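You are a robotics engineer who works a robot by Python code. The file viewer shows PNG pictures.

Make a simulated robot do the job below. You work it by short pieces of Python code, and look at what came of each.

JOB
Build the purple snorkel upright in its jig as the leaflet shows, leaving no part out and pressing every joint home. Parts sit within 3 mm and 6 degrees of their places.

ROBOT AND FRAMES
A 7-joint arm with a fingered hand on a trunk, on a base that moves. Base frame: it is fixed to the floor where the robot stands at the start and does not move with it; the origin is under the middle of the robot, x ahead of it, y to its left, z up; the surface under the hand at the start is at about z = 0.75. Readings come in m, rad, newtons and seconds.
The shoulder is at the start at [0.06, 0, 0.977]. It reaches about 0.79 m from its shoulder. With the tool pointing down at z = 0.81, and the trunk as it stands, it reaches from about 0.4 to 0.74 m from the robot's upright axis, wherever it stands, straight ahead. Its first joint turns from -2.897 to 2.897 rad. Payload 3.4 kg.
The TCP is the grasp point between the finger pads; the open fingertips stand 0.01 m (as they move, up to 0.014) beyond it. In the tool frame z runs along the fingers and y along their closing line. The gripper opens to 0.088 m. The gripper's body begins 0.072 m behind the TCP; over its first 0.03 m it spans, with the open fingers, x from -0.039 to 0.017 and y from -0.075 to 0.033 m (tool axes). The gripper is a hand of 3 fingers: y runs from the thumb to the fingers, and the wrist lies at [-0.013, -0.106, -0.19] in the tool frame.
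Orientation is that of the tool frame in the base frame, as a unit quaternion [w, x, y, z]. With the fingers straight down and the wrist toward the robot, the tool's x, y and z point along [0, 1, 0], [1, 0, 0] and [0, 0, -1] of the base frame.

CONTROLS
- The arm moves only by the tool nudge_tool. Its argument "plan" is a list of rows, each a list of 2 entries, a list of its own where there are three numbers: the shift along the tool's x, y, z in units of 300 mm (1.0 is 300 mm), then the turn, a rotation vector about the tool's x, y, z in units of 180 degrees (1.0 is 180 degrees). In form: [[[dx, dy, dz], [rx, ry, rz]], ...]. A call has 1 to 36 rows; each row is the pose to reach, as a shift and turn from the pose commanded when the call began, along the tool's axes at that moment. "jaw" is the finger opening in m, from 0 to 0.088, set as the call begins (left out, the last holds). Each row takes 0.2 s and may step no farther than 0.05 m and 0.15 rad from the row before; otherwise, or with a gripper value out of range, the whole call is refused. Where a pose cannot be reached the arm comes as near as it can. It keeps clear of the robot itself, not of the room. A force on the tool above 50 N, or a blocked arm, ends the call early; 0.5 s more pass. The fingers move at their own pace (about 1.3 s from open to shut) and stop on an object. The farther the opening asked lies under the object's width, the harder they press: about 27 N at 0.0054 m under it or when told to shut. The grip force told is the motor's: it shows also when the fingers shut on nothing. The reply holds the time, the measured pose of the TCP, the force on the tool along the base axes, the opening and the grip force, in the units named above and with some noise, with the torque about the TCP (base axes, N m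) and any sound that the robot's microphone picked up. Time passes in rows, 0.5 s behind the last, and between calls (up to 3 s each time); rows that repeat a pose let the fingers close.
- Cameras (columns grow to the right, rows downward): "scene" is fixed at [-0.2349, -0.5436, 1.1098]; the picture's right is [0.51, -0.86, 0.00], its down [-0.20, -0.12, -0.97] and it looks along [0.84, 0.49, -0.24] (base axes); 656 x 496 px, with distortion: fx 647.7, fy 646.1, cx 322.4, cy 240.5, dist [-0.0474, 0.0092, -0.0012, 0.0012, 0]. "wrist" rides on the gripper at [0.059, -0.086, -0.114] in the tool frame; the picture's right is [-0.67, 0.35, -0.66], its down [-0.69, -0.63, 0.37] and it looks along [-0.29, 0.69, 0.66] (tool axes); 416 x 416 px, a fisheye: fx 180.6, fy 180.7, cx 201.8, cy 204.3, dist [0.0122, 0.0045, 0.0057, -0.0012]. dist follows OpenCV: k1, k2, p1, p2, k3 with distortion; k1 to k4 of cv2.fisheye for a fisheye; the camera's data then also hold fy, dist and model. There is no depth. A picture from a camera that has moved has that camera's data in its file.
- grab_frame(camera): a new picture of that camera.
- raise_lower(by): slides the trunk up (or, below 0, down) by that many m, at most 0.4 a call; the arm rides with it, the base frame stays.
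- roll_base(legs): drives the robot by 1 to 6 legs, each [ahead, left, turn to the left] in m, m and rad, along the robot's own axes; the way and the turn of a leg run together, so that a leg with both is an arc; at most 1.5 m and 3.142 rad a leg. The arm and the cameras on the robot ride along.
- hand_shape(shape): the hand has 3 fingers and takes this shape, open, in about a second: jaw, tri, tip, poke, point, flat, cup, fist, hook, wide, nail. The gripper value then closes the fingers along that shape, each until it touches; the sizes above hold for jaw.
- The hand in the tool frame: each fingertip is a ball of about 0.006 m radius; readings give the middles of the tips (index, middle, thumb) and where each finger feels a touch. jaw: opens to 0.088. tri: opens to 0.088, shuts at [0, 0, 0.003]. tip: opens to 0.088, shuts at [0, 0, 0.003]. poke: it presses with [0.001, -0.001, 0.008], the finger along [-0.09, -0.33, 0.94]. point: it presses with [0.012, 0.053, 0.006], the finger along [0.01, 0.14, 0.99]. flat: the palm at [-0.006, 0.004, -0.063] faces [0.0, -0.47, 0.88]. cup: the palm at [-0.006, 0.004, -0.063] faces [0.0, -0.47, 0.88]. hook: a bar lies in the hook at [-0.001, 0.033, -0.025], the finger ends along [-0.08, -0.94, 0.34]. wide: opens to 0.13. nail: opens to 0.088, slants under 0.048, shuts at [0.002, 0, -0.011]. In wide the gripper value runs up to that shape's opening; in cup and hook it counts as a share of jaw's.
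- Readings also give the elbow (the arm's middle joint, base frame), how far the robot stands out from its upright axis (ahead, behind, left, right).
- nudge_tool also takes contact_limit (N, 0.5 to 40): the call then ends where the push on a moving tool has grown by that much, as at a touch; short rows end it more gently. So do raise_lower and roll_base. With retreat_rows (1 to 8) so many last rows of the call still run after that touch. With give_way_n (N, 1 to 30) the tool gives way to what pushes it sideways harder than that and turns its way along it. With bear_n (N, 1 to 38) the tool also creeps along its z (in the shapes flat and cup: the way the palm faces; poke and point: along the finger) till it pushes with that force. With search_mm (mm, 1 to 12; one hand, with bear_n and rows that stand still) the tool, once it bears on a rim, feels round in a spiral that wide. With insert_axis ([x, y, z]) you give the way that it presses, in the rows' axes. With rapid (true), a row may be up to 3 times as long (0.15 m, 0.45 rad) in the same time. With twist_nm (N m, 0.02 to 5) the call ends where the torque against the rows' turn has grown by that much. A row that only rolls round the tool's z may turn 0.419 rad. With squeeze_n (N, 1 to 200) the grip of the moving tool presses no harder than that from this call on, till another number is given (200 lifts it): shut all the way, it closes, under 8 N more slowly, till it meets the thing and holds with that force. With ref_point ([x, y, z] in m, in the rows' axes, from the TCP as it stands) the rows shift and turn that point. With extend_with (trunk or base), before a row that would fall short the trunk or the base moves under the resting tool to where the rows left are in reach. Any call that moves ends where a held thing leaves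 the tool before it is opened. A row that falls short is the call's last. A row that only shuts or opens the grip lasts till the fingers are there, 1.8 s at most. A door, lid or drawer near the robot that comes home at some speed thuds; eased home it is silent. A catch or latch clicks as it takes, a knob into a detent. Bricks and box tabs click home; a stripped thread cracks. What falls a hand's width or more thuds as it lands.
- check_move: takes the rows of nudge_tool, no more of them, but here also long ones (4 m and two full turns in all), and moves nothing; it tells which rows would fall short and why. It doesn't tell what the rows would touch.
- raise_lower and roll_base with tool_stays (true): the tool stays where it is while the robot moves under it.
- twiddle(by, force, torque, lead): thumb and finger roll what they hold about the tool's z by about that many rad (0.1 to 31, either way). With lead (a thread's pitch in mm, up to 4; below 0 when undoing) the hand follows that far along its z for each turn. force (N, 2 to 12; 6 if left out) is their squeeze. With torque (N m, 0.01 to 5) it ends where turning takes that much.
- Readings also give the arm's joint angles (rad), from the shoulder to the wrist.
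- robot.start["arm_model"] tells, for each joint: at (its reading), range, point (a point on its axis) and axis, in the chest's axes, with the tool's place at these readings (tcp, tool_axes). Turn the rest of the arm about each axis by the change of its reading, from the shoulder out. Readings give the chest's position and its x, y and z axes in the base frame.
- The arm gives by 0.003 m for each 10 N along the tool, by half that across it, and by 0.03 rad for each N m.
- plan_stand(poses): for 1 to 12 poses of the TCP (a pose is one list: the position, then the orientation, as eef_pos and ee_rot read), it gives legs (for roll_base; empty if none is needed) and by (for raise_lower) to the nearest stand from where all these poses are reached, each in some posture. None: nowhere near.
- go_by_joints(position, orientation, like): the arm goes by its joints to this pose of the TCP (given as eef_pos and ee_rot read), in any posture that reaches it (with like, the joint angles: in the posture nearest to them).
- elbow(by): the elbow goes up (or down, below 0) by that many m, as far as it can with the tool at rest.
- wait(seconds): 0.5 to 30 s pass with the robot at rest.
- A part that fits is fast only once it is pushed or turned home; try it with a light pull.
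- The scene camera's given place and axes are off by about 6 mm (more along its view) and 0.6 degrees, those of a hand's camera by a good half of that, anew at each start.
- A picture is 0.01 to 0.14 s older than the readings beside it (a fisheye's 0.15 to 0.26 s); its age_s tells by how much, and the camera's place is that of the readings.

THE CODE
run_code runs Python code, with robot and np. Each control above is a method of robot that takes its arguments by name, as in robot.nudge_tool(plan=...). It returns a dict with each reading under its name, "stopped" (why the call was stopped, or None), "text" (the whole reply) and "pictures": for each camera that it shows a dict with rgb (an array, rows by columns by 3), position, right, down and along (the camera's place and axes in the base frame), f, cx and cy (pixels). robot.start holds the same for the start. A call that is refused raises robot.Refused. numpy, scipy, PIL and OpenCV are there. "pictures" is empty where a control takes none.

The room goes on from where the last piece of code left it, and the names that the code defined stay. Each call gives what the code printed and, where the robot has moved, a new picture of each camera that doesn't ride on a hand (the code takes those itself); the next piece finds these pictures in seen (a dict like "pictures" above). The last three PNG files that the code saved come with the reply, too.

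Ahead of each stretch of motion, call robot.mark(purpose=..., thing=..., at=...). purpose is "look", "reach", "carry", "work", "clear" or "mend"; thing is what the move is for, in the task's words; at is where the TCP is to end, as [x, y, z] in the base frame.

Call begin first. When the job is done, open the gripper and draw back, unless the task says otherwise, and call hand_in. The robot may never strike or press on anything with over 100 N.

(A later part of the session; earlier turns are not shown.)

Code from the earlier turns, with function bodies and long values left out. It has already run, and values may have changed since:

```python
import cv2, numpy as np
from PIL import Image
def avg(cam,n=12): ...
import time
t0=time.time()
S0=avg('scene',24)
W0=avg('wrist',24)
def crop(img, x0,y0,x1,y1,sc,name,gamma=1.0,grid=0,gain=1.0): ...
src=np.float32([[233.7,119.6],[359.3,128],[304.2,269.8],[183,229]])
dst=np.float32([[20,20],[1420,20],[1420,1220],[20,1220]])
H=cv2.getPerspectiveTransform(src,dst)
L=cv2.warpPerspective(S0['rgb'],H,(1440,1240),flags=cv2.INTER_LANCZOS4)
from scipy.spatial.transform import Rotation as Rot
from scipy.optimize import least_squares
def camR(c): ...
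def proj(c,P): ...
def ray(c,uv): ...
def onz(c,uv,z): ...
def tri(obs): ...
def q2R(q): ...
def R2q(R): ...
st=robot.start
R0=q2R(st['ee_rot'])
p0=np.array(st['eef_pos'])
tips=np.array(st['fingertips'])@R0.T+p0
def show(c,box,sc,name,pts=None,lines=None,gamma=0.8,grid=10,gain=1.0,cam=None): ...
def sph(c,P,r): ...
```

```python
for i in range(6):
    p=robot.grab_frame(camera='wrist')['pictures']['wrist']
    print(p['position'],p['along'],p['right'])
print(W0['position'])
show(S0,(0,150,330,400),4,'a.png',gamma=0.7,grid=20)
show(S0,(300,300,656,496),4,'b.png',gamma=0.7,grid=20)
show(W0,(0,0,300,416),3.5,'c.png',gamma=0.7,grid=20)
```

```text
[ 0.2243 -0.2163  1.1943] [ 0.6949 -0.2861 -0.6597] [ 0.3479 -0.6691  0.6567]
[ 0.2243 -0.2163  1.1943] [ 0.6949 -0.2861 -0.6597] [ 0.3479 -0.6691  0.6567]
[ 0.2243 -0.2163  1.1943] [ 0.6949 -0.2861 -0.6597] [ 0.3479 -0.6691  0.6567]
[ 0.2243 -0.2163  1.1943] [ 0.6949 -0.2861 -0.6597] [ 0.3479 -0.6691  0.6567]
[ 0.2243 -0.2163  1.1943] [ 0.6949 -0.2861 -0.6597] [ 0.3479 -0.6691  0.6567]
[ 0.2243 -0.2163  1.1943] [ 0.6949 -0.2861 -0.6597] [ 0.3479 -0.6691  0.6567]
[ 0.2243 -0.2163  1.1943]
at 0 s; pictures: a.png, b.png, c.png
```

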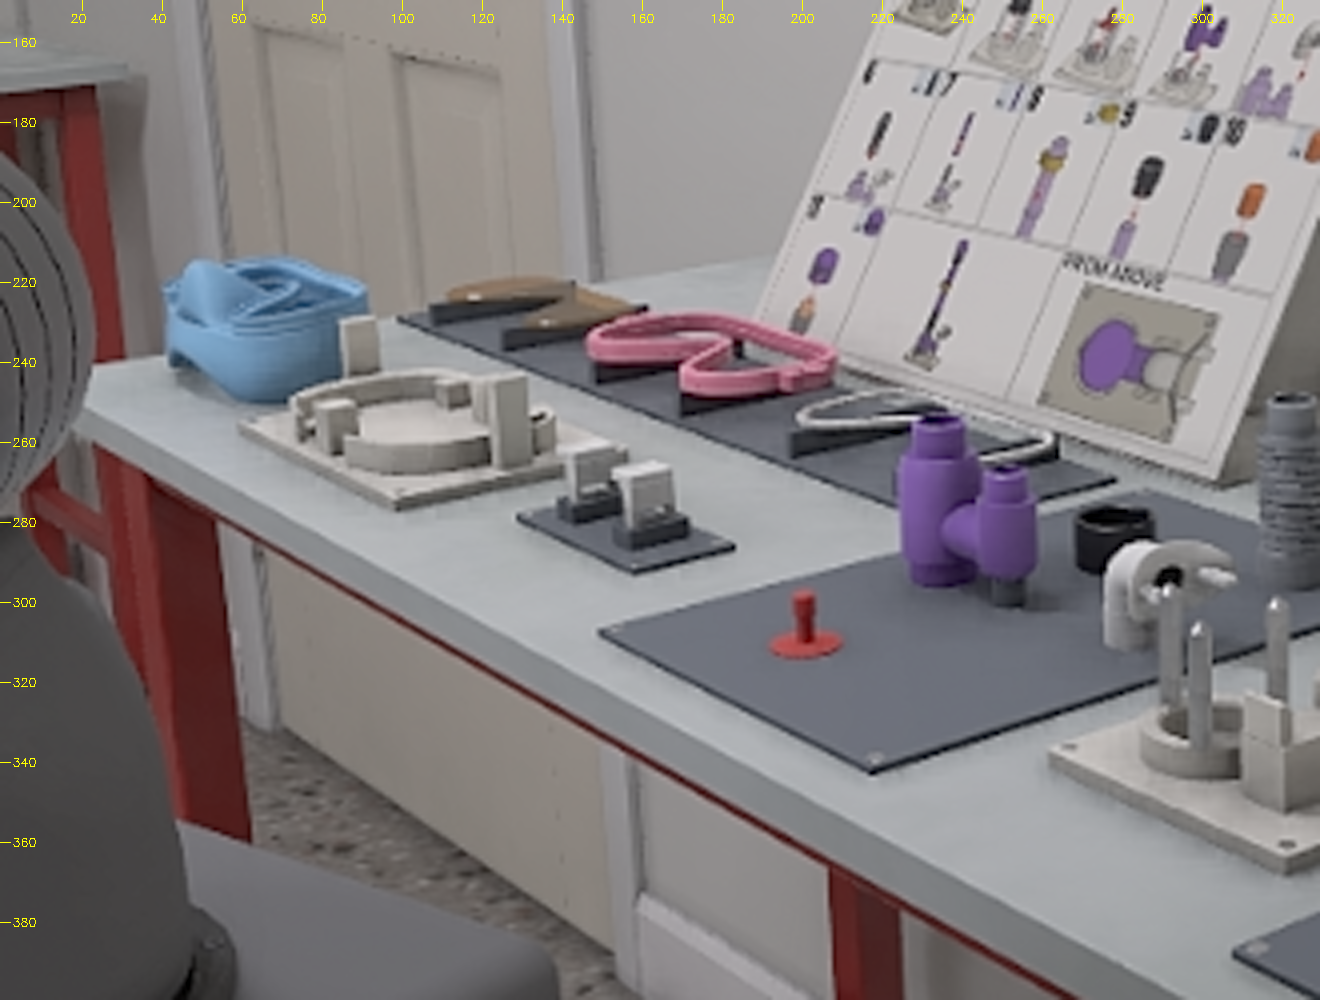

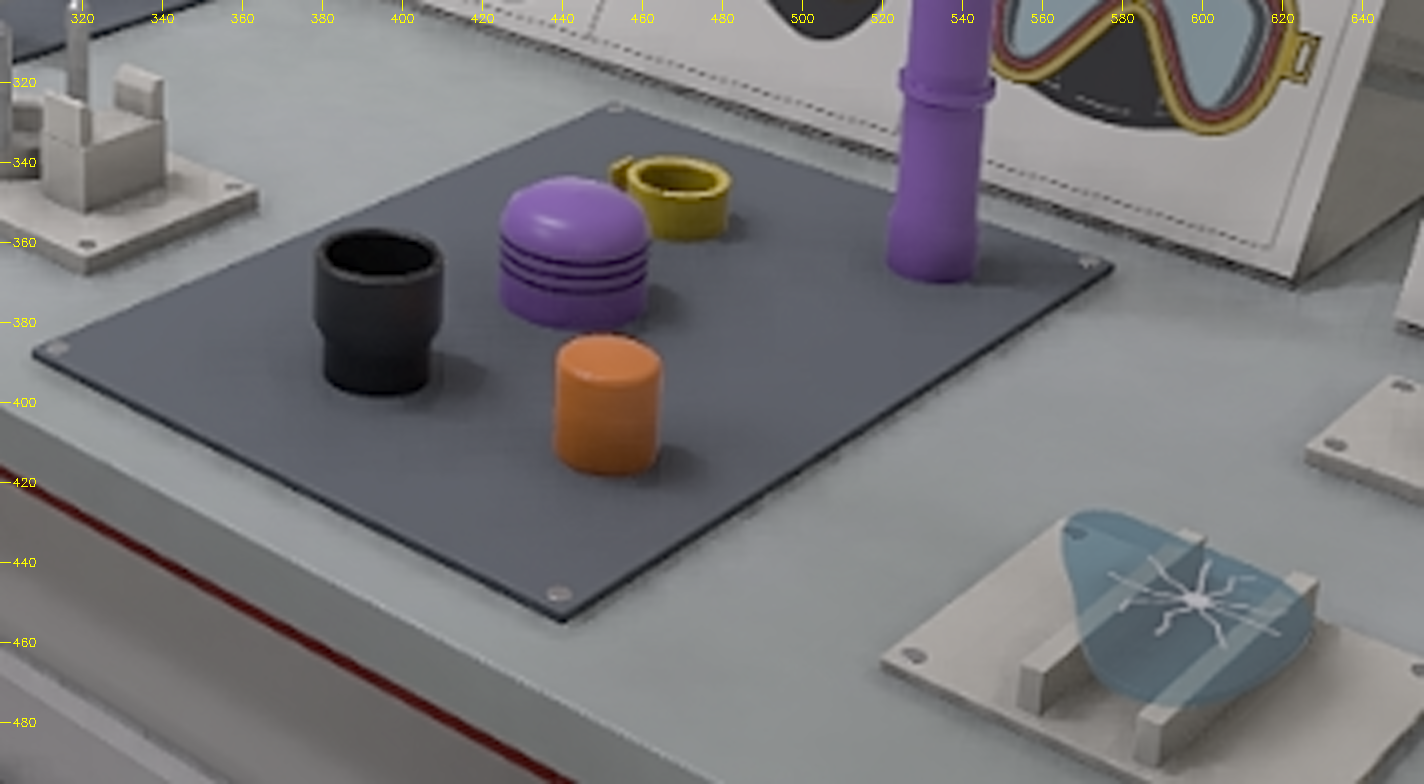

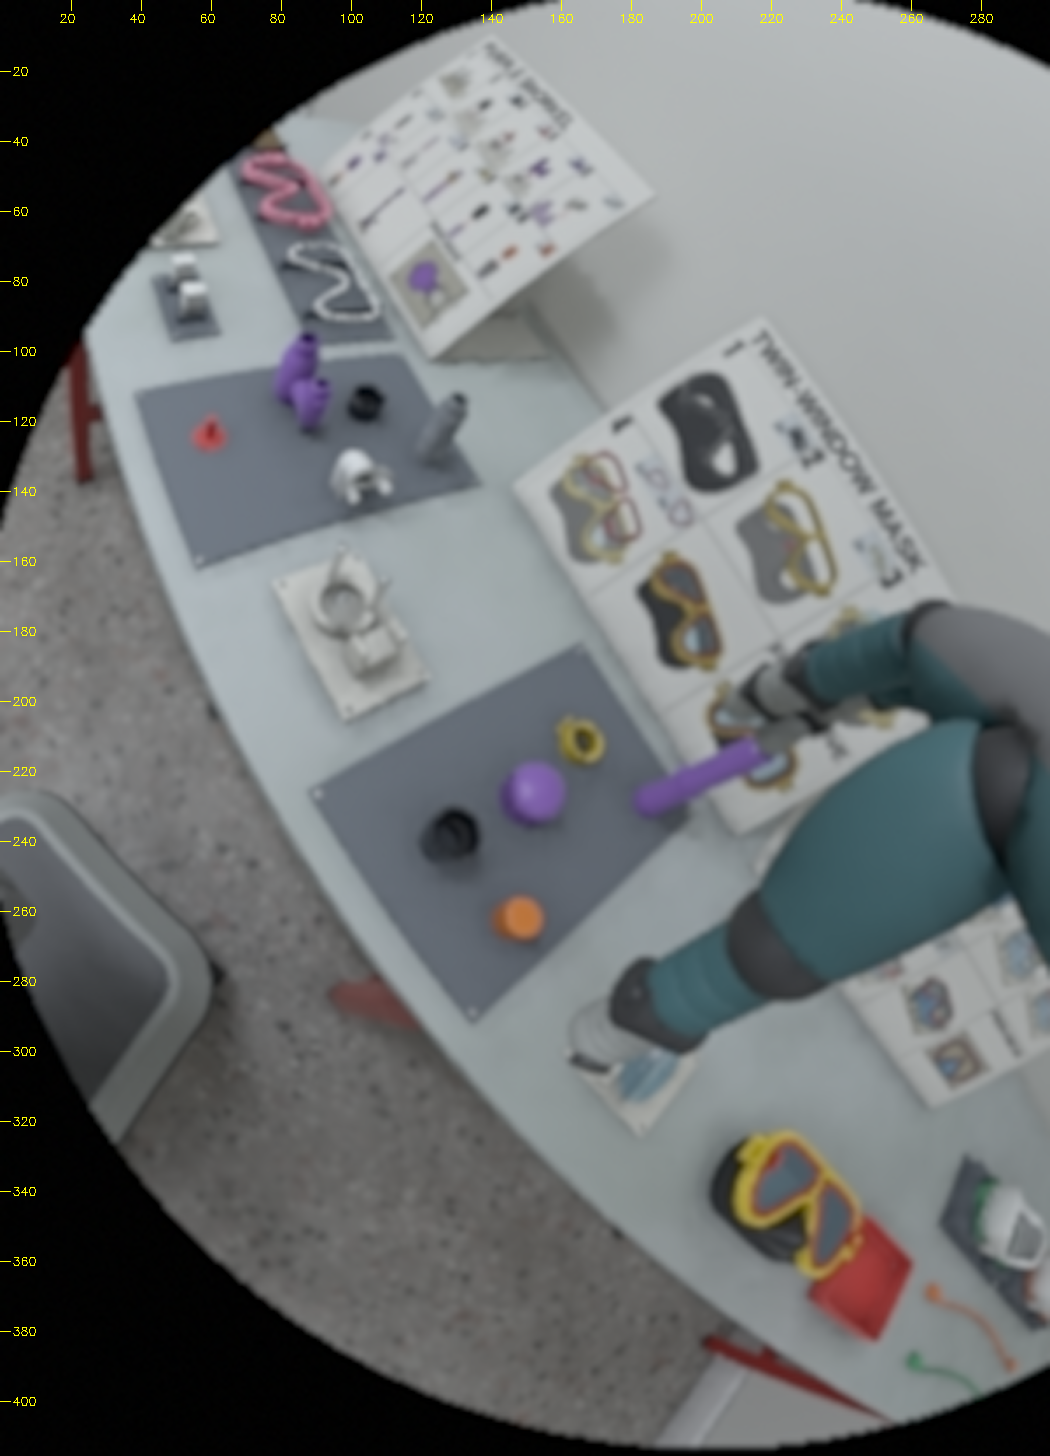

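```python
def adj(c,d):
    # d: 3 shift (camera axes), 3 rotation (camera axes)
    q=dict(c); R=camR(c)
    U,_,Vt=np.linalg.svd(R); R=U@Vt
    q['position']=c['position']+np.asarray(d[:3])@R
    R2=Rot.from_rotvec(d[3:6]).as_matrix()@R
    q['right'],q['down'],q['along']=R2
    return q
pairs={
 'L1':((218.3,339.2),(56.4,159.5),'mat'),
 'R1':((314.0,386.3),(90.3,226.2),'mat'),
 'R2':((439.3,448.0),(134.4,288.8),'mat'),
 'R3':((453.2,326.3),(164.8,184.8),'mat'),
 'Lc2':((149.0,307.3),(37.7,111.7),'mat'),
 'Lc3':((286.0,271.8),(114.3,100.8),'mat'),
 'Lc4':((360.8,296.2),(137.3,138.0),'mat'),
 'J1':((266.6,336.1),(80.3,166.3),'jig'),
 'J2':((321.3,360.6),(99.2,202.2),'jig'),
 'J3':((358,346.1),(119,192.5),'jig'),
 'lf1':((359.3,128),(186.5,54.6),None),
 'lf2':((233.7,119.6),(139.7,9.8),None),
 'lf3':((304.2,269.8),(122.3,102.3),None),
 'mk1':((378.3,291.8),(146,138),None),
 'mk2':((623,370),(210.5,238.3),None),
 'flo':((451.7,389),(149.2,261.5),None),
 'cage':((394.3,363.3),(129.5,237.3),None),
 'clip':((469.3,343.8),(166.3,211.2),None),
 'bt':((234,254.4),(87.4,96),None),
 'bb':((251,266.8),(91.6,109),None),
 'ft':((322.7,249),(130.5,113.5),None),
 'p1':((292,296),(97.2,156.2),None),
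 'p3':((318.8,299.5),(109.3,165.2),None),
}
names=list(pairs)
tipS=np.array([(386,109.3),(400.3,111.2),(342.7,113.4)])
X0=np.array([tri([(S0,pairs[n][0]),(W0,pairs[n][1])])[0] for n in names])
def res(x,ret=False):
    cs=adj(S0,x[:6]); cw=adj(W0,x[6:12]); zm,zj=x[12:14]; X=x[14:].reshape(-1,3)
    r=[x[:3]/[.004,.004,.008],x[3:6]/np.radians(.4),x[6:9]/.0025,x[9:12]/np.radians(.25)]
    a=proj(cs,X)-[pairs[n][0] for n in names]; b=proj(cw,X)-[pairs[n][1] for n in names]
    r+=[a.ravel()/0.4,b.ravel()/0.4,(proj(cs,tips)-tipS).ravel()/1.2]
    r.append([(X[i,2]-(zm if pairs[n][2]=='mat' else zj))/0.0002 for i,n in enumerate(names) if pairs[n][2]])
    if ret: return a,b,X
    return np.concatenate(r)
sol=least_squares(res,np.r_[np.zeros(12),.753,.757,X0.ravel()],loss='soft_l1')
print(sol.x[:14],np.degrees(sol.x[3:6]),np.degrees(sol.x[9:12]))
a,b,X=res(sol.x,True)
for n,x,aa,bb in zip(names,X,a,b): print(n,x,aa.round(1),bb.round(1))
dS=sol.x[:6].copy(); dW=sol.x[6:12].copy()
print(proj(adj(S0,dS),tips)-tipS)
print(np.sqrt(np.diag(np.linalg.inv(sol.jac.T@sol.jac)))[:20])
```

```text
[ 0.0049  0.0026 -0.0018  0.003   0.004  -0.0038  0.0014  0.0007  0.0037  0.0008 -0.0004 -0.0048  0.7569  0.7612] [ 0.172   0.2317 -0.2151] [ 0.0462 -0.0213 -0.2744]
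L1 [0.4178 0.0075 0.7569] [-0.1  0. ] [0.2 0. ]
R1 [ 0.3616 -0.1835  0.757 ] [-0.   0.2] [ 0.1 -0.2]
R2 [ 0.3096 -0.3592  0.7569] [-0. -0.] [0.1 0.1]
R3 [ 0.6274 -0.2606  0.757 ] [-0.1  0.3] [ 0.4 -0.2]
Lc2 [0.4655 0.1893 0.7569] [ 0.1 -0.2] [-0.2  0.1]
Lc3 [0.7407 0.1084 0.7569] [0.1 0. ] [-0.3 -0.1]
Lc4 [ 0.6863 -0.0782  0.7569] [ 0.  -0.6] [-0.2  0.4]
J1 [ 0.4533 -0.0506  0.7612] [ 0.2 -0.1] [-0.4 -0. ]
J2 [ 0.4212 -0.1584  0.7612] [ 0.1 -0.1] [-0.3  0.1]
J3 [ 0.4847 -0.1777  0.7613] [-0.1  0.2] [ 0.4 -0.1]
lf1 [0.9288 0.0532 1.0161] [-0.1  0.1] [0.3 0. ]
lf2 [1.0246 0.4446 1.0184] [0. 0.] [-0. -0.]
lf3 [0.7695 0.0864 0.7567] [-0.1  0. ] [0.3 0.1]
mk1 [ 0.7202 -0.0945  0.7567] [ 0.1 -0. ] [-0.2 -0. ]
mk2 [ 0.5931 -0.4955  0.7556] [ 0.1 -0.1] [-1.2  0. ]
flo [ 0.381  -0.3451  0.7859] [ 0.1 -0. ] [-0.3 -0. ]
cage [ 0.3944 -0.2712  0.7938] [-0.  0.] [0.1 0. ]
clip [ 0.5412 -0.3125  0.7724] [-0.  0.] [0. 0.]
bt [0.5886 0.1102 0.8266] [-0. -0.] [0. 0.]
bb [0.5756 0.0655 0.8147] [0.1 0. ] [-0.1 -0.1]
ft [ 0.6585 -0.0208  0.8369] [-0.  0.] [0. 0.]
p1 [ 0.4779 -0.0777  0.8177] [-0.1  0. ] [0.2 0. ]
p3 [ 0.4864 -0.1158  0.8166] [-0.1  0. ] [0.3 0.1]
[[ 0.277   1.0429]
 [-0.6045  0.1046]
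 [ 1.4986 -0.5012]]
[0.0031 0.0022 0.0073 0.0026 0.0046 0.003  0.0016 0.0026 0.0029 0.0037 0.0036 0.0049 0.0045 0.0044 0.0044 0.0049 0.0045 0.0037 0.0026 0.0045]
at 0 s; pictures: none, as the robot has not moved
```

```python
CS=adj(S0,dS); CW0=adj(W0,dW)
def circ(C,r,n=48,ax=None):
    t=np.linspace(0,2*np.pi,n+1); 
    if ax is None: u,v=np.array([1,0,0.]),np.array([0,1,0.])
    else:
        ax=np.asarray(ax,float)/np.linalg.norm(ax); u=np.cross([0,1,0.01],ax);u/=np.linalg.norm(u);v=np.cross(ax,u)
    return np.asarray(C)+r*(np.outer(np.cos(t),u)+np.outer(np.sin(t),v))
def cyl(c,xy,r,z0,z1):
    x,y=xy[:2]; d=np.array([x,y])-c['position'][:2]; D=np.linalg.norm(d); d/=D; n=np.array([-d[1],d[0]])
    L=[circ([x,y,z0],r),circ([x,y,z1],r)]
    for s in (1,-1):
        q=np.array([x,y])+r*(s*n*np.sqrt(1-(r/D)**2)-d*r/D)
        L.append(np.array([[q[0],q[1],z] for z in np.linspace(z0,z1,6)]))
    return L
def px2m(c,P): return np.dot(np.asarray(P)-c['position'],c['along'])/c['f']
def heightat(c,xy,v):
    zs=np.linspace(0.7,1.3,1201); uv=proj(c,np.c_[np.tile(xy[:2],(len(zs),1)),zs]); return zs[np.argmin(abs(uv[:,1]-v))]
zj=0.7612
for n,uv,z in [('c0',(261.3,337.3),zj),('c1',(321,363.7),zj),('c2',(364.3,347),zj),('blk0',(320.7,352.5),zj),('blk1',(341,345.7),zj),('blk2',(310,347.6),zj),('ringbot',(302,344.1),zj)]:
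    print(n,onz(CS,uv,z))
P=onz(CS,(320.7,352.5),zj)[0]; print('blk h',heightat(CS,P,336.5),heightat(CS,P,325.5))
P=onz(CS,(302,344.1),zj)[0]; print('ring h',heightat(CS,P,337))
for n,uv in [('pin1',(292.2,325.5)),('pin2',(299.7,335.7)),('ringc',(302.5,330.2))]:
    P=onz(CS,uv,0.7705)[0];print(n,P,px2m(CS,P))
for n,uv in [('pin1',(292,295.6)),('pin2',(299.4,304.6)),('pin3',(318.8,298.8))]:
    print(n,onz(CS,uv,0.8175))
```

```text
c0 [[ 0.4457 -0.0467  0.7612]]
c1 [[ 0.4127 -0.1629  0.7612]]
c2 [[ 0.4871 -0.1861  0.7612]]
blk0 [[ 0.4424 -0.1448  0.7612]]
blk1 [[ 0.4754 -0.157   0.7612]]
blk2 [[ 0.4491 -0.1242  0.7612]]
ringbot [[ 0.4538 -0.1086  0.7612]]
blk h 0.784 0.7989999999999999
ring h 0.7715
pin1 [ 0.4851 -0.0725  0.7705] 0.0014168109051528534
pin2 [ 0.4584 -0.1021  0.7705] 0.0013597095587746487
ringc [ 0.4773 -0.0947  0.7705] 0.0013897730290186802
pin1 [[ 0.4799 -0.0765  0.8175]]
pin2 [[ 0.4535 -0.1055  0.8175]]
pin3 [[ 0.4868 -0.1158  0.8175]]
at 0 s; pictures: none, as the robot has not moved
```

```python
from scipy.spatial.transform import Slerp
from scipy.interpolate import CubicSpline, PchipInterpolator
LOG=[]
class St: pass
G=St(); G.p=np.array([0.3120,-0.2770,1.0820]); G.R=R0.copy(); G.last=st
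def Rdown(yaw_deg):
    a=np.radians(yaw_deg); y=np.array([np.cos(a),np.sin(a),0]); z=np.array([0,0,-1.]); return np.c_[np.cross(y,z),y,z]
def rep(r,full=False):
    G.last=r; LOG.append({k:v for k,v in r.items() if k!='pictures'})
    if full: print(r['text']); return
    R=q2R(r['ee_rot']); 
    print('t',r['t'],'stop:',r['stopped'],'| pos',r['eef_pos'],'err mm',((np.array(r['eef_pos'])-G.p)*1000).round(1),'rot err deg',np.degrees(Rot.from_matrix(R@G.R.T).as_rotvec()).round(2))
    print('   F',r['ft_force'],'M',r['moment'],'w',r['gripper_width'],'g',r['grasp_force'],'tips',r['fingertips'])
    known={'stopped','text','t','eef_pos','ee_rot','ft_force','moment','gripper_width','grasp_force','shape','fingertips','joint angles','elbow','trunk travel left (down, up)','robot x, y, heading','stands out','chest position','chest axes','pictures'}
    ex={k:v for k,v in r.items() if k not in known}
    if ex: print('   ',ex)
def rows_from(poses):
    return [[list(map(float,G.R.T@(p-G.p)/0.3)),list(map(float,Rot.from_matrix(G.R.T@R).as_rotvec()/np.pi))] for p,R in poses]
def path(way,R1=None,vmax=0.04,wmax=0.11,nmin=2,rspan=(0,1),ease=True):
    pts=np.array([G.p]+[np.asarray(w,float) for w in way]); R1=G.R if R1 is None else R1
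    seg=np.linalg.norm(np.diff(pts,axis=0),axis=1); 
    ang=np.linalg.norm(Rot.from_matrix(G.R.T@R1).as_rotvec())
    sl=Slerp([0,1],Rot.from_matrix([G.R,R1]))
    if seg.sum()<1e-6: f=lambda s:pts[0]
    else:
        u=np.r_[0,np.cumsum(np.maximum(seg,1e-7))]; u/=u[-1]
        f=PchipInterpolator(u,pts) if len(pts)>2 else (lambda s:pts[0]+s*(pts[1]-pts[0]))
    for n in range(nmin,37):
        t=np.arange(n+1)/n
        s=(0.5*t+0.5*(0.5-0.5*np.cos(np.pi*t))) if ease else t
        P=np.array([f(x) for x in s]); rs=np.clip((s-rspan[0])/(rspan[1]-rspan[0]),0,1)
        if np.linalg.norm(np.diff(P,axis=0),axis=1).max()<=vmax and np.diff(rs).max()*ang<=wmax: break
    return [(P[i],sl(rs[i]).as_matrix()) for i in range(1,n+1)]
def run(poses,full=False,resync=False,**kw):
    r=robot.nudge_tool(plan=rows_from(poses),**kw)
    if r['stopped'] or resync: G.p=np.array(r['eef_pos']); G.R=poses[-1][1].copy()
    else: G.p=poses[-1][0].copy(); G.R=poses[-1][1].copy()
    rep(r,full); return r
def chk(poses):
    r=robot.check_move(plan=rows_from(poses)); print(r['text']); return r
VIEWS={'0':dict(S=S0,W=W0,r=st)}
def snap(name,nw=10,ns=3):
    VIEWS[name]=dict(S=avg('scene',ns),W=avg('wrist',nw),r=G.last); return adj(VIEWS[name]['S'],dS),adj(VIEWS[name]['W'],dW)
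ps=path([(0.47,-0.10,0.93),(0.635,0.055,0.84),(0.635,0.055,0.77)],Rdown(-16))
chk(ps)
robot.mark(purpose='reach',thing='black purge cap',at=[0.635,0.055,0.775])
r=robot.hand_shape(shape='tip'); rep(r,True)
r=run(path([(0.48,-0.09,0.91)],Rdown(-16)),jaw=0.055,full=True)
cs,cw=snap('1')
show(cw,(0,0,416,416),3,'a.png',gamma=0.7,grid=20)
show(cs,(230,130,400,380),5,'b.png',gamma=0.7,grid=20)
```

```text
every row is in reach
fingertips at the last pose, as now bent (base frame): [[0.684, 0.045, 0.768], [0.681, 0.032, 0.767], [0.587, 0.068, 0.769]]
t: 0.9
eef_pos: [0.3123, -0.276, 1.0819]
ee_rot: [0.0, 0.707, 0.708, 0.001]
ft_force: [0.9, 0.2, -0.2]
moment: [0.05, 0.0, 0.0]
gripper_width: 0.0878
grasp_force: 0.1
shape: tip
fingertips: [[0.0011, 0.0487, 0.0023], [-0.008, -0.003, -0.035], [-0.0007, -0.0496, 0.0011]]
joint angles: [0.855, -0.082, -0.234, 1.656, 0.571, 1.283, -1.178]
elbow: [0.0614, -0.0136, 1.2419]
trunk travel left (down, up): [-0.45, 0.14]
robot x, y, heading: [-0.0003, 0.0029, 0.004]
stands out: [0.368, 0.245, 0.24, 0.336]
chest position: [-0.0007, 0.0001, 0.9766]
chest axes: [[1.0, 0.0, 0.0007], [0.0, 1.0, -0.0002], [-0.0007, 0.0002, 1.0]]
t: 4.5
eef_pos: [0.4801, -0.0925, 0.9108]
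ee_rot: [0.0, 0.799, 0.601, 0.0]
ft_force: [-0.7, 0.4, 0.3]
moment: [-0.01, -0.06, 0.01]
gripper_width: 0.0545
grasp_force: 0.0
shape: tip
fingertips: [[-0.0002, 0.0327, 0.0036], [-0.0067, -0.0035, -0.0402], [-0.0005, -0.0341, 0.0028]]
joint angles: [0.593, 0.035, 0.365, 2.098, -0.11, 0.367, 0.138]
elbow: [0.0986, -0.0131, 1.2357]
joints allow a turn about the tool's z of: [0.0, 0.0]
trunk travel left (down, up): [-0.45, 0.14]
robot x, y, heading: [-0.0003, 0.0029, 0.004]
stands out: [0.53, 0.245, 0.24, 0.237]
chest position: [-0.0004, 0.0003, 0.9766]
chest axes: [[1.0, 0.0, 0.0004], [0.0, 1.0, -0.0004], [-0.0004, 0.0004, 1.0]]
at 4 s; pictures: scene, a.png, b.png
```

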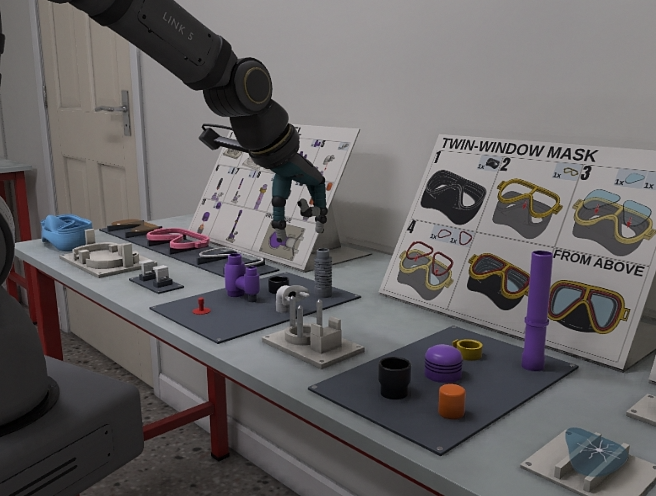

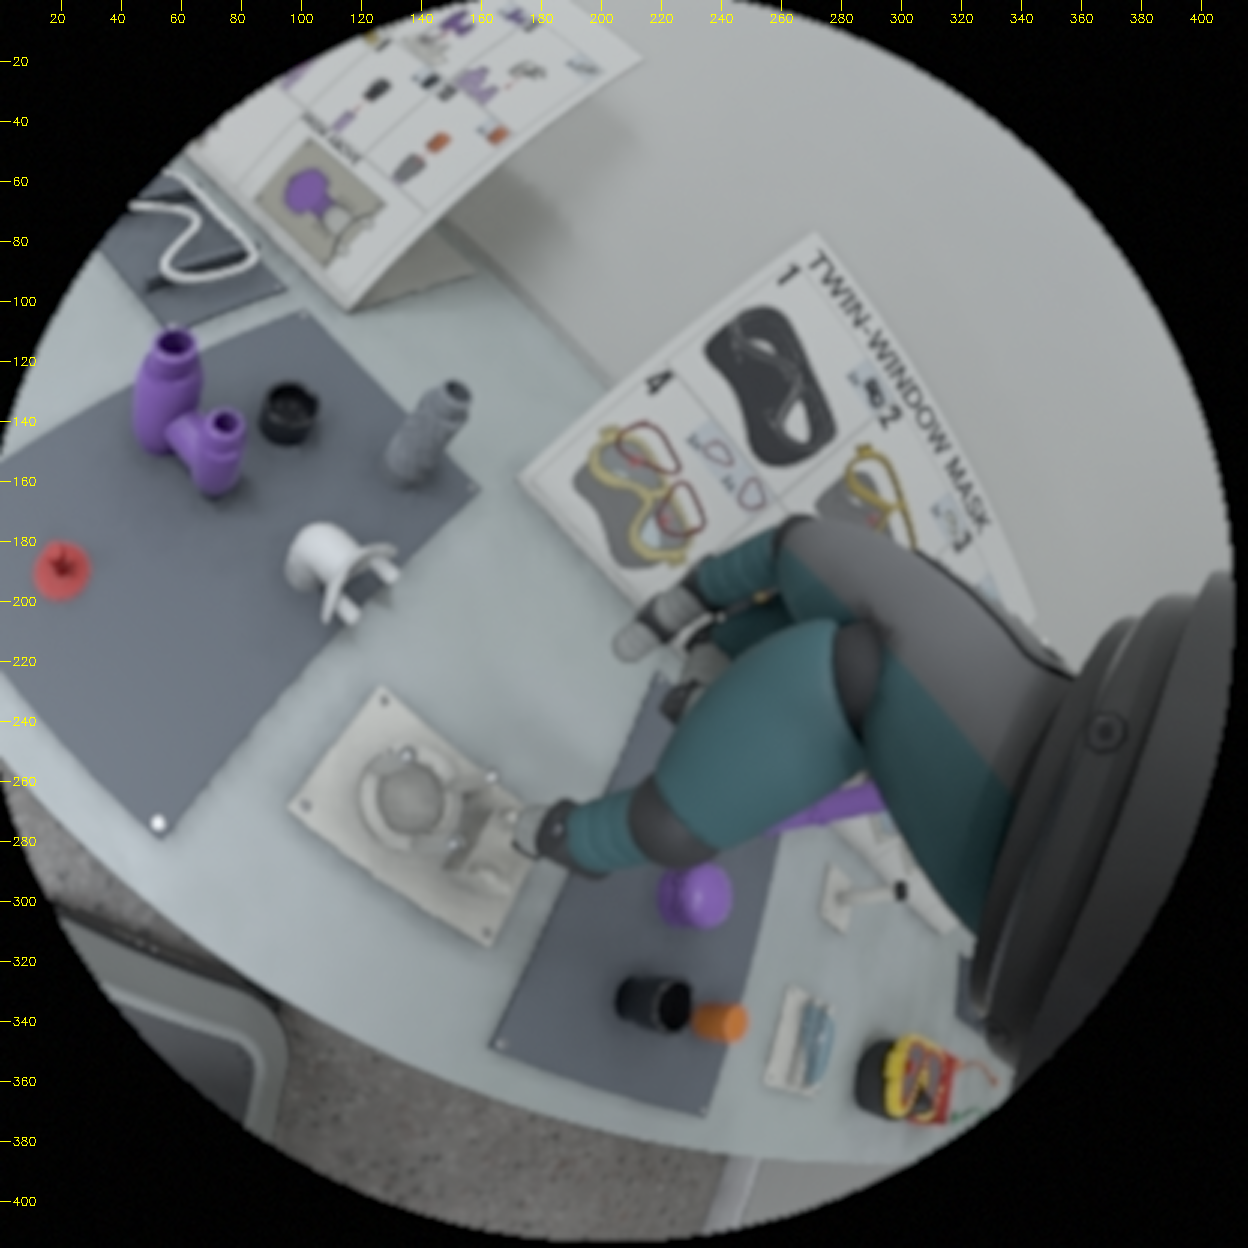

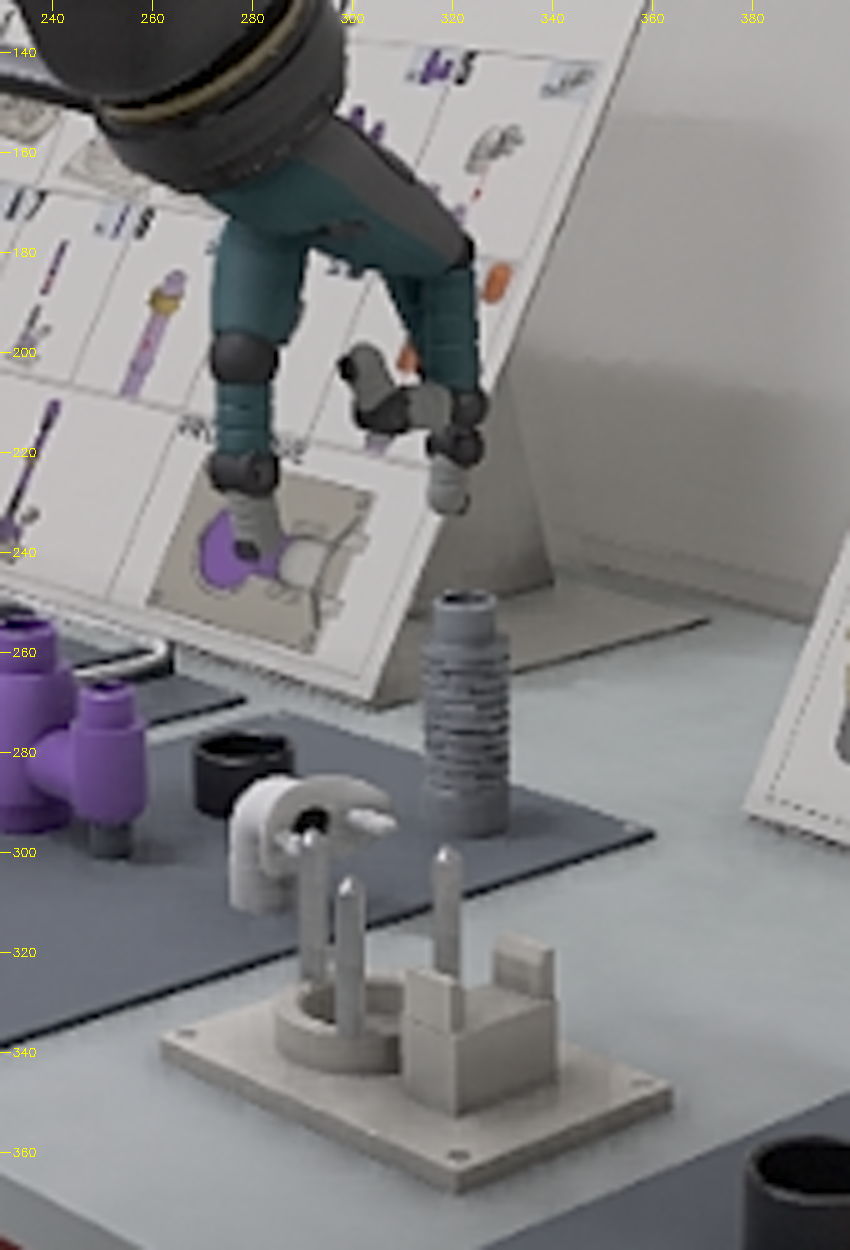

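```python
cs,cw=snap('1',24,8)
for v in ['0','1']:
    r=VIEWS[v]['r']; R=q2R(r['ee_rot']); W=VIEWS[v]['W']; print(R.T@(W['position']-r['eef_pos']), (camR(W)@R).ravel())
show(cw,(85,215,205,325),10,'a.png',gamma=1.2,gain=1.25,grid=5)
show(cw,(0,95,175,220),8,'b.png',gamma=0.6,grid=5)
show(cs,(260,150,340,250),12,'c.png',gamma=0.6,grid=5)
```

```text
[ 0.06   -0.088  -0.1122] [-0.6696  0.347  -0.6567 -0.685  -0.6303  0.3655 -0.2871  0.6945  0.6597]
[ 0.0605 -0.0876 -0.1134] [-0.6717  0.3479 -0.6541 -0.6847 -0.6289  0.3684 -0.2832  0.6953  0.6606]
at 4 s; pictures: a.png, b.png, c.png
```

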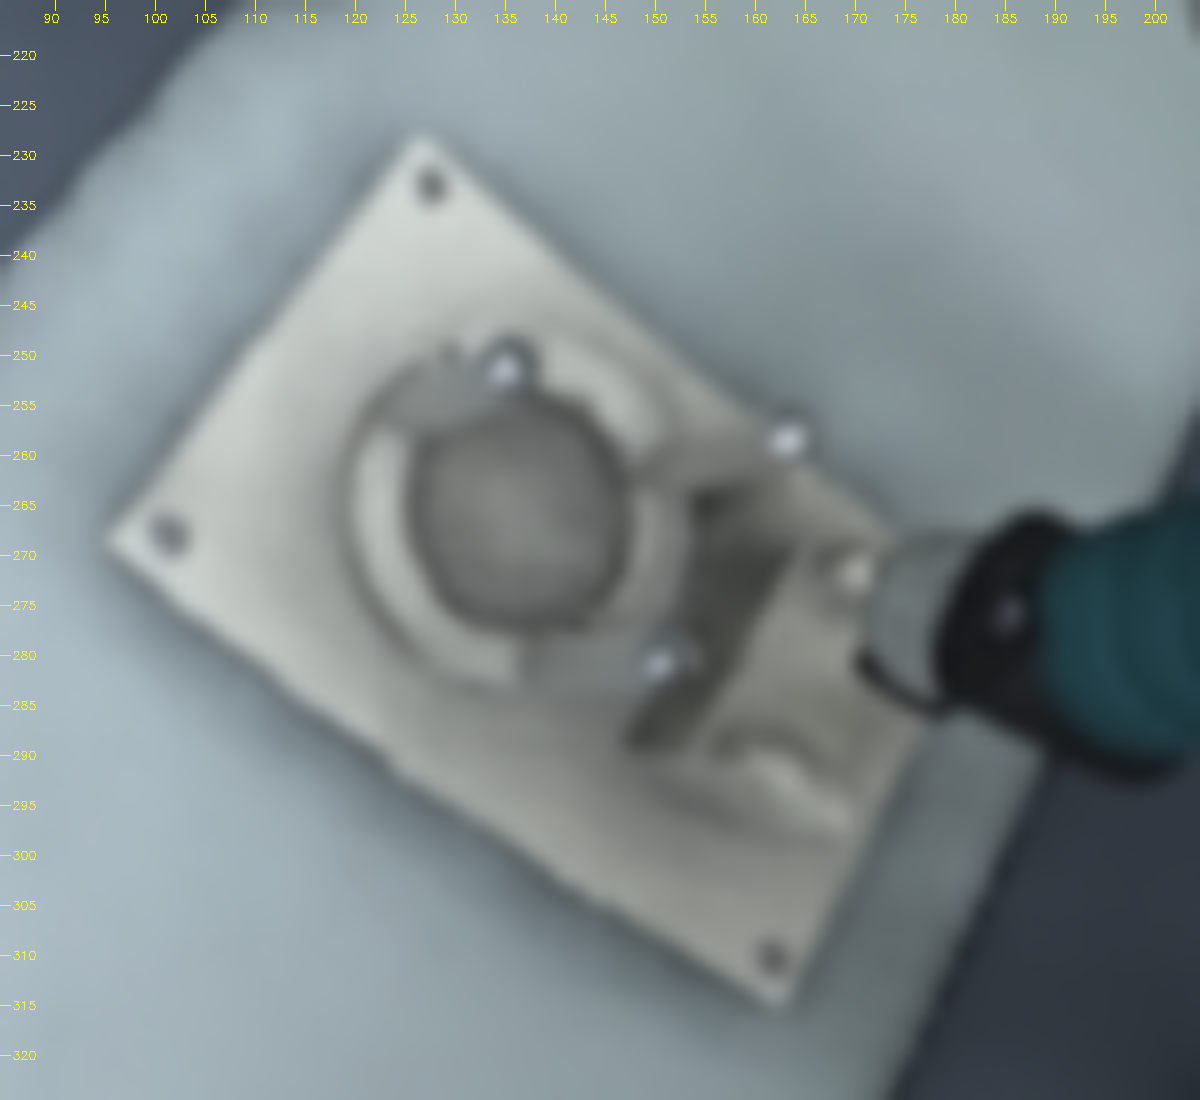

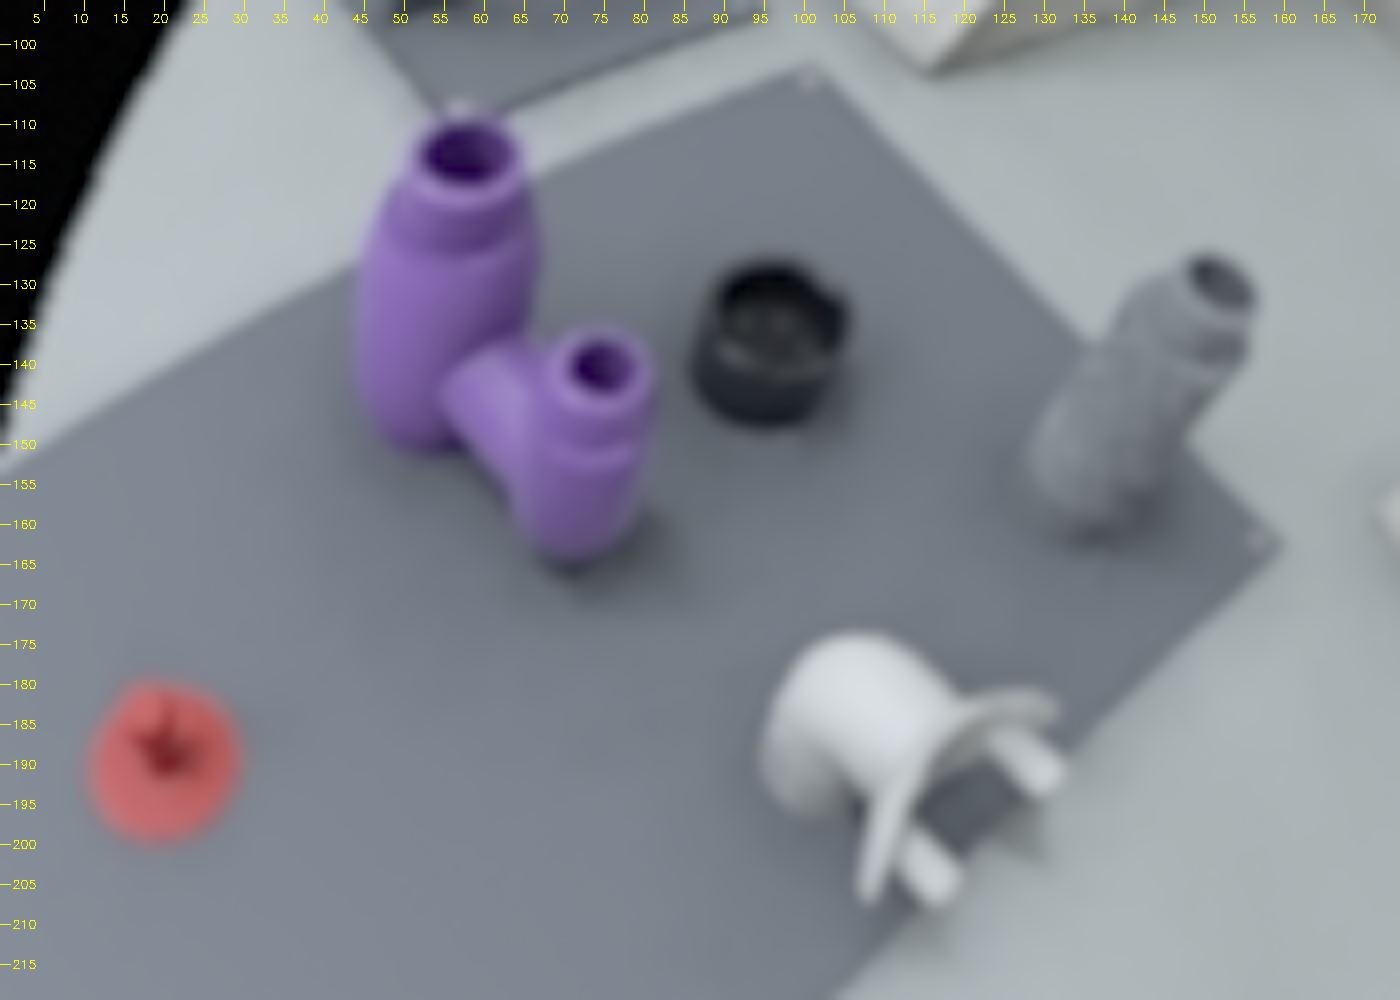

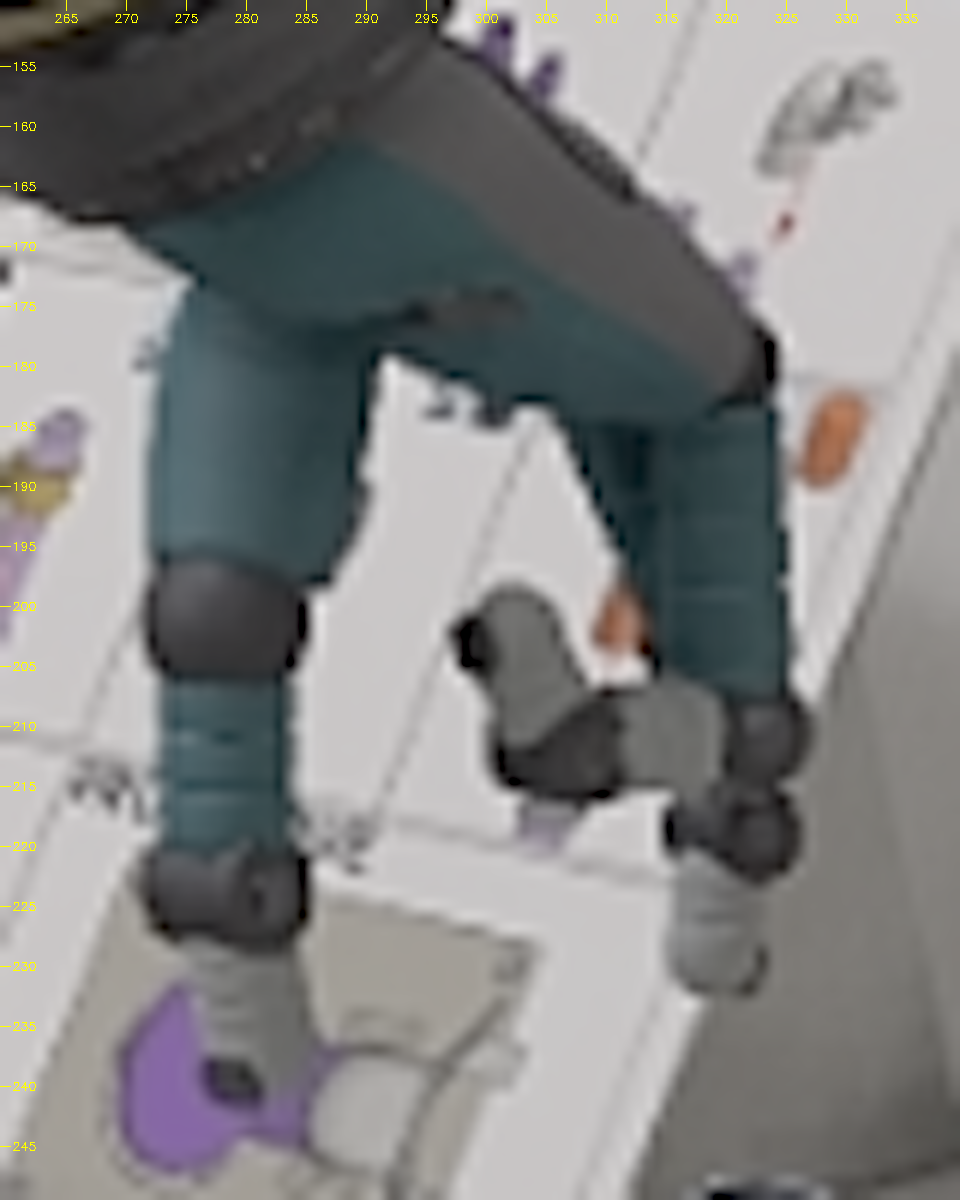

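```python
def gray(c): return c['rgb'].astype(np.float64).mean(2)
def blob(c,uv,rad=3,sign=0):
    g=gray(c); u,v=uv
    for it in range(2):
        x0,y0=int(round(u)),int(round(v)); ys,xs=np.mgrid[y0-rad:y0+rad+1,x0-rad:x0+rad+1]
        m=(xs-u)**2+(ys-v)**2<=rad**2+0.5; xs=xs[m];ys=ys[m]; z=g[ys,xs]
        a0=g[y0,x0]-np.median(z)
        def f(p): 
            dx=xs-p[0];dy=ys-p[1]
            return p[2]*np.exp(-0.5*((p[3]*dx+p[4]*dy)**2+(p[5]*dy)**2))+p[6]-z
        s=least_squares(f,[u,v,a0,0.9,0,0.9,np.median(z)],loss='soft_l1',f_scale=2); 
        if np.hypot(*(s.x[:2]-uv))>1.5: return np.array(uv,float)
        u,v=s.x[:2]
    return np.array([u,v])
CAMS={'S':S0,'0':W0,'1':VIEWS['1']['W']}
OBS={n:{'S':pairs[n][0],'0':pairs[n][1]} for n in pairs}
PL={n:pairs[n][2] for n in pairs}
add1={'L1':(52.4,274),'R1':(166.5,347.5),'R2':(233.5,368.8),'J1':(101.4,268),'J2':(161.8,310.3),'Lc3':(101,102),'Lc4':(160.3,162.6),'lf1':(214.3,19.2),'lf3':(115.5,102.8),'mk1':(172,158.5),
 'bt':(58.1,113.8),'bb':(74.8,140.4),'ft':(152,130),'p1':(135.6,251.2),'p3':(163.8,258.2),'flo':(244.3,340.5),'cage':(224.3,335)}
for n,uv in add1.items(): OBS[n]['1']=uv
OBS['J4']={'1':(127.5,233.1)}; PL['J4']='jig'
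OBS['L4']={'S':(355.7,294.9),'1':(156.8,162)}; PL['L4']='mat'
OBS['p2']={'S':(299.4,305.2),'1':(151.2,280.8)}; PL['p2']=None
OBS['mk3']={'S':(439,133.7),'0':(217.3,90.2),'1':(271.5,76.8)}; PL['mk3']=None
for n in ['L1','R1','R2','J1','J2','J3','J4']:
    for k in OBS[n]:
        b=blob(CAMS[k],OBS[n][k],3 if k!='0' else 2); print(n,k,OBS[n][k],b.round(2)); OBS[n][k]=tuple(b)
TIPOBS=[('0',0,(386,109.3)),('0',1,(400.3,111.2)),('0',2,(342.7,113.4)),('1',0,(319.2,228.2)),('1',1,(302.6,202.2)),('1',2,(281.3,237))]
PTS={n:X[i] for i,n in enumerate(names)}
def tipw(v,i):
    r=VIEWS[v]['r']; return q2R(r['ee_rot'])@np.array(r['fingertips'][i])+r['eef_pos']
DV={}
def BA(verbose=True):
    global dS,dW,ZM,ZJ,CS
    ns=list(OBS); wv=[k for k in CAMS if k!='S']
    X0=[]
    for n in ns:
        if n in PTS: X0.append(PTS[n])
        elif len(OBS[n])>1: X0.append(tri([(adj(CAMS[k],dS if k=='S' else dW),uv) for k,uv in OBS[n].items()])[0])
        else:
            k=list(OBS[n])[0]; X0.append(onz(adj(CAMS[k],dS if k=='S' else dW),OBS[n][k],0.76)[0])
    nb=14+6*len(wv)
    def cams(x):
        C={'S':adj(S0,x[:6])}
        for i,k in enumerate(wv): C[k]=adj(CAMS[k],x[6:12]+x[14+6*i:20+6*i])
        return C
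    idx={k:[i for i,n in enumerate(ns) if k in OBS[n]] for k in CAMS}
    uvs={k:np.array([OBS[ns[i]][k] for i in idx[k]]) for k in CAMS}
    sg={k:np.array([0.2 if (ns[i][0] in 'LRJ' and ns[i][1].isdigit()) else 0.6 for i in idx[k]])[:,None] for k in CAMS}
    TP=np.array([tipw(v,i) for v,i,uv in TIPOBS]); TU=np.array([uv for v,i,uv in TIPOBS])
    def f(x):
        C=cams(x); X=x[nb:].reshape(-1,3)
        r=[x[:3]/[.004,.004,.008],x[3:6]/np.radians(.4),x[6:9]/.0025,x[9:12]/np.radians(.25),(x[14:nb].reshape(-1,6)/[.0004,.0004,.0004,.0015,.0015,.0015]).ravel()]
        for k in C: r.append(((proj(C[k],X[idx[k]])-uvs[k])/sg[k]).ravel())
        r.append((proj(C['S'],TP)-TU).ravel()/1.0)
        r.append([(X[i,2]-(x[12] if PL[n]=='mat' else x[13]))/0.0001 for i,n in enumerate(ns) if PL[n]])
        return np.concatenate(r)
    s=least_squares(f,np.r_[dS,dW,.757,.761,np.concatenate([DV.get(k,np.zeros(6)) for k in wv]),np.ravel(X0)],loss='soft_l1',x_scale='jac')
    x=s.x; dS=x[:6].copy(); dW=x[6:12].copy(); ZM,ZJ=x[12:14]; C=cams(x); CS=C['S']
    for i,k in enumerate(wv): DV[k]=x[14+6*i:20+6*i].copy()
    for n,P in zip(ns,x[nb:].reshape(-1,3)):
        PTS[n]=P
        if verbose: print(n,P,{k:tuple((proj(C[k],P)[0]-uv).round(1)) for k,uv in OBS[n].items()})
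    print('dS',dS,'dW',dW,'zm,zj',ZM,ZJ,'cost',s.cost); print(DV); print((proj(CS,TP)-TU).round(1).tolist())
    print('sd',np.sqrt(np.diag(np.linalg.inv(s.jac.T@s.jac)))[:14])
np.set_printoptions(legacy='1.25') if int(np.__version__[0])>=2 else None
BA()
```

```text
L1 S (218.3, 339.2) [218.36 338.73]
L1 0 (56.4, 159.5) [ 56.4 159.5]
L1 1 (52.4, 274) [ 52.3 273.8]
R1 S (314.0, 386.3) [313.94 386.44]
R1 0 (90.3, 226.2) [ 90.3 226.2]
R1 1 (166.5, 347.5) [166.53 347.63]
R2 S (439.3, 448.0) [439.27 447.99]
R2 0 (134.4, 288.8) [133.59 289.34]
R2 1 (233.5, 368.8) [233.5 368.8]
J1 S (266.6, 336.1) [266.6 336.1]
J1 0 (80.3, 166.3) [ 80.   165.86]
J1 1 (101.4, 268) [101.54 267.87]
J2 S (321.3, 360.6) [321.34 360.64]
J2 0 (99.2, 202.2) [ 99.2 202.2]
J2 1 (161.8, 310.3) [162.19 310.48]
J3 S (358, 346.1) [357.75 346.45]
J3 0 (119, 192.5) [119.97 193.14]
J4 1 (127.5, 233.1) [127.78 233.01]
L1 [0.4157 0.0065 0.757 ] {'S': (-0.2, 0.2), '0': (0.1, -0.2), '1': (0.1, -0.0)}
R1 [ 0.3603 -0.1844  0.757 ] {'S': (-0.1, 0.0), '0': (-0.1, 0.1), '1': (0.2, -0.4)}
R2 [ 0.3096 -0.36    0.757 ] {'S': (-0.0, 0.0), '0': (0.8, -0.2), '1': (0.0, 0.5)}
R3 [ 0.6261 -0.2603  0.757 ] {'S': (-0.1, 0.2), '0': (0.5, -0.1)}
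Lc2 [0.4611 0.1863 0.757 ] {'S': (0.1, -0.2), '0': (-0.4, 0.0)}
Lc3 [0.7371 0.1085 0.757 ] {'S': (0.0, -0.4), '0': (-0.1, -0.6), '1': (0.0, 0.5)}
Lc4 [ 0.6848 -0.0772  0.757 ] {'S': (-0.2, -1.1), '0': (0.0, -0.1), '1': (0.2, 0.3)}
J1 [ 0.451  -0.0521  0.7614] {'S': (0.4, -0.3), '0': (-0.1, 0.5), '1': (-0.3, 0.0)}
J2 [ 0.4197 -0.1597  0.7614] {'S': (0.3, -0.3), '0': (-0.2, 0.3), '1': (-0.4, 0.0)}
J3 [ 0.4819 -0.1789  0.7614] {'S': (0.1, 0.1), '0': (-0.6, -0.2)}
lf1 [0.9051 0.0442 1.0165] {'S': (-0.3, -0.1), '0': (0.7, 0.8), '1': (-0.1, -0.0)}
lf2 [0.9961 0.427  1.0179] {'S': (0.0, 0.0), '0': (-0.0, -0.0)}
lf3 [0.7641 0.0851 0.7568] {'S': (-0.1, -0.0), '0': (0.4, 0.0), '1': (-0.2, 0.1)}
mk1 [ 0.715  -0.0957  0.7577] {'S': (0.2, -0.3), '0': (0.0, 0.2), '1': (-0.5, 0.1)}
mk2 [ 0.5945 -0.4949  0.7552] {'S': (0.1, -0.1), '0': (-1.2, 0.0)}
flo [ 0.3815 -0.3453  0.7856] {'S': (0.1, -0.0), '0': (-0.4, 0.1), '1': (0.1, -0.1)}
cage [ 0.3939 -0.2718  0.7938] {'S': (-0.0, -0.1), '0': (0.1, 0.2), '1': (-0.1, -0.1)}
clip [ 0.5413 -0.3121  0.7719] {'S': (-0.0, 0.0), '0': (0.1, 0.0)}
bt [0.5839 0.1078 0.8264] {'S': (0.2, -0.0), '0': (0.1, 0.0), '1': (-0.2, -0.0)}
bb [0.5714 0.0638 0.8145] {'S': (0.1, -0.0), '0': (-0.2, -0.0), '1': (-0.0, -0.0)}
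ft [ 0.6556 -0.0209  0.8363] {'S': (-0.1, 0.0), '0': (0.2, -0.1), '1': (0.0, 0.0)}
p1 [ 0.4786 -0.0762  0.8157] {'S': (-0.3, 0.3), '0': (0.2, -0.6), '1': (0.3, 0.0)}
p3 [ 0.4854 -0.1155  0.8155] {'S': (-0.4, 0.2), '0': (0.2, -0.1), '1': (0.3, -0.1)}
J4 [ 0.5161 -0.0712  0.7614] {'1': (-0.0, 0.0)}
L4 [ 0.6813 -0.0696  0.757 ] {'S': (-0.1, 0.1), '1': (0.2, -0.0)}
p2 [ 0.4514 -0.106   0.8162] {'S': (-0.3, 0.1), '1': (0.3, -0.1)}
mk3 [ 0.8558 -0.1398  1.0164] {'S': (-0.0, -0.3), '0': (-0.0, -0.0), '1': (-0.3, 0.3)}
dS [ 0.008   0.002  -0.0015  0.0047  0.0082 -0.0019] dW [ 0.0007 -0.0002  0.0053  0.0013 -0.0004  0.0027] zm,zj 0.7569691794683684 0.7614333950773997 cost 38.809926042137135
{'0': array([-0.    ,  0.    , -0.0001, -0.0005,  0.0009,  0.    ]), '1': array([ 0.0001, -0.    ,  0.0002,  0.0007, -0.001 ,  0.0003])}
[[0.2, 0.5], [-0.7, -0.4], [0.8, -1.0], [0.1, 1.6], [-0.3, 0.4], [0.7, 0.2]]
sd [0.0022 0.0012 0.0031 0.0015 0.0029 0.0021 0.0014 0.0019 0.0015 0.0028 0.0027 0.0025 0.0013 0.0013]
at 4 s; pictures: none, as the robot has not moved
```

```python
cw=adj(VIEWS['1']['W'],dW+DV['1'])
a=show(CS,(262,268,296,300),20,None,gamma=0.45,grid=5,gain=1.5)
b=show(cw,(80,122,112,154),20,None,gamma=0.45,grid=5,gain=1.5)
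c=show(CS,(184,288,218,320),20,None,gamma=0.8,grid=5)
d=show(cw,(4,172,36,204),20,None,gamma=0.8,grid=5)
Image.fromarray(np.vstack([np.hstack([a,b]),np.hstack([c,d])])).save('a.png')
show(CS,(215,245,340,318),11,'b.png',gamma=0.8,grid=5,gain=1.3)
```

```text
at 4 s; pictures: a.png, b.png
```

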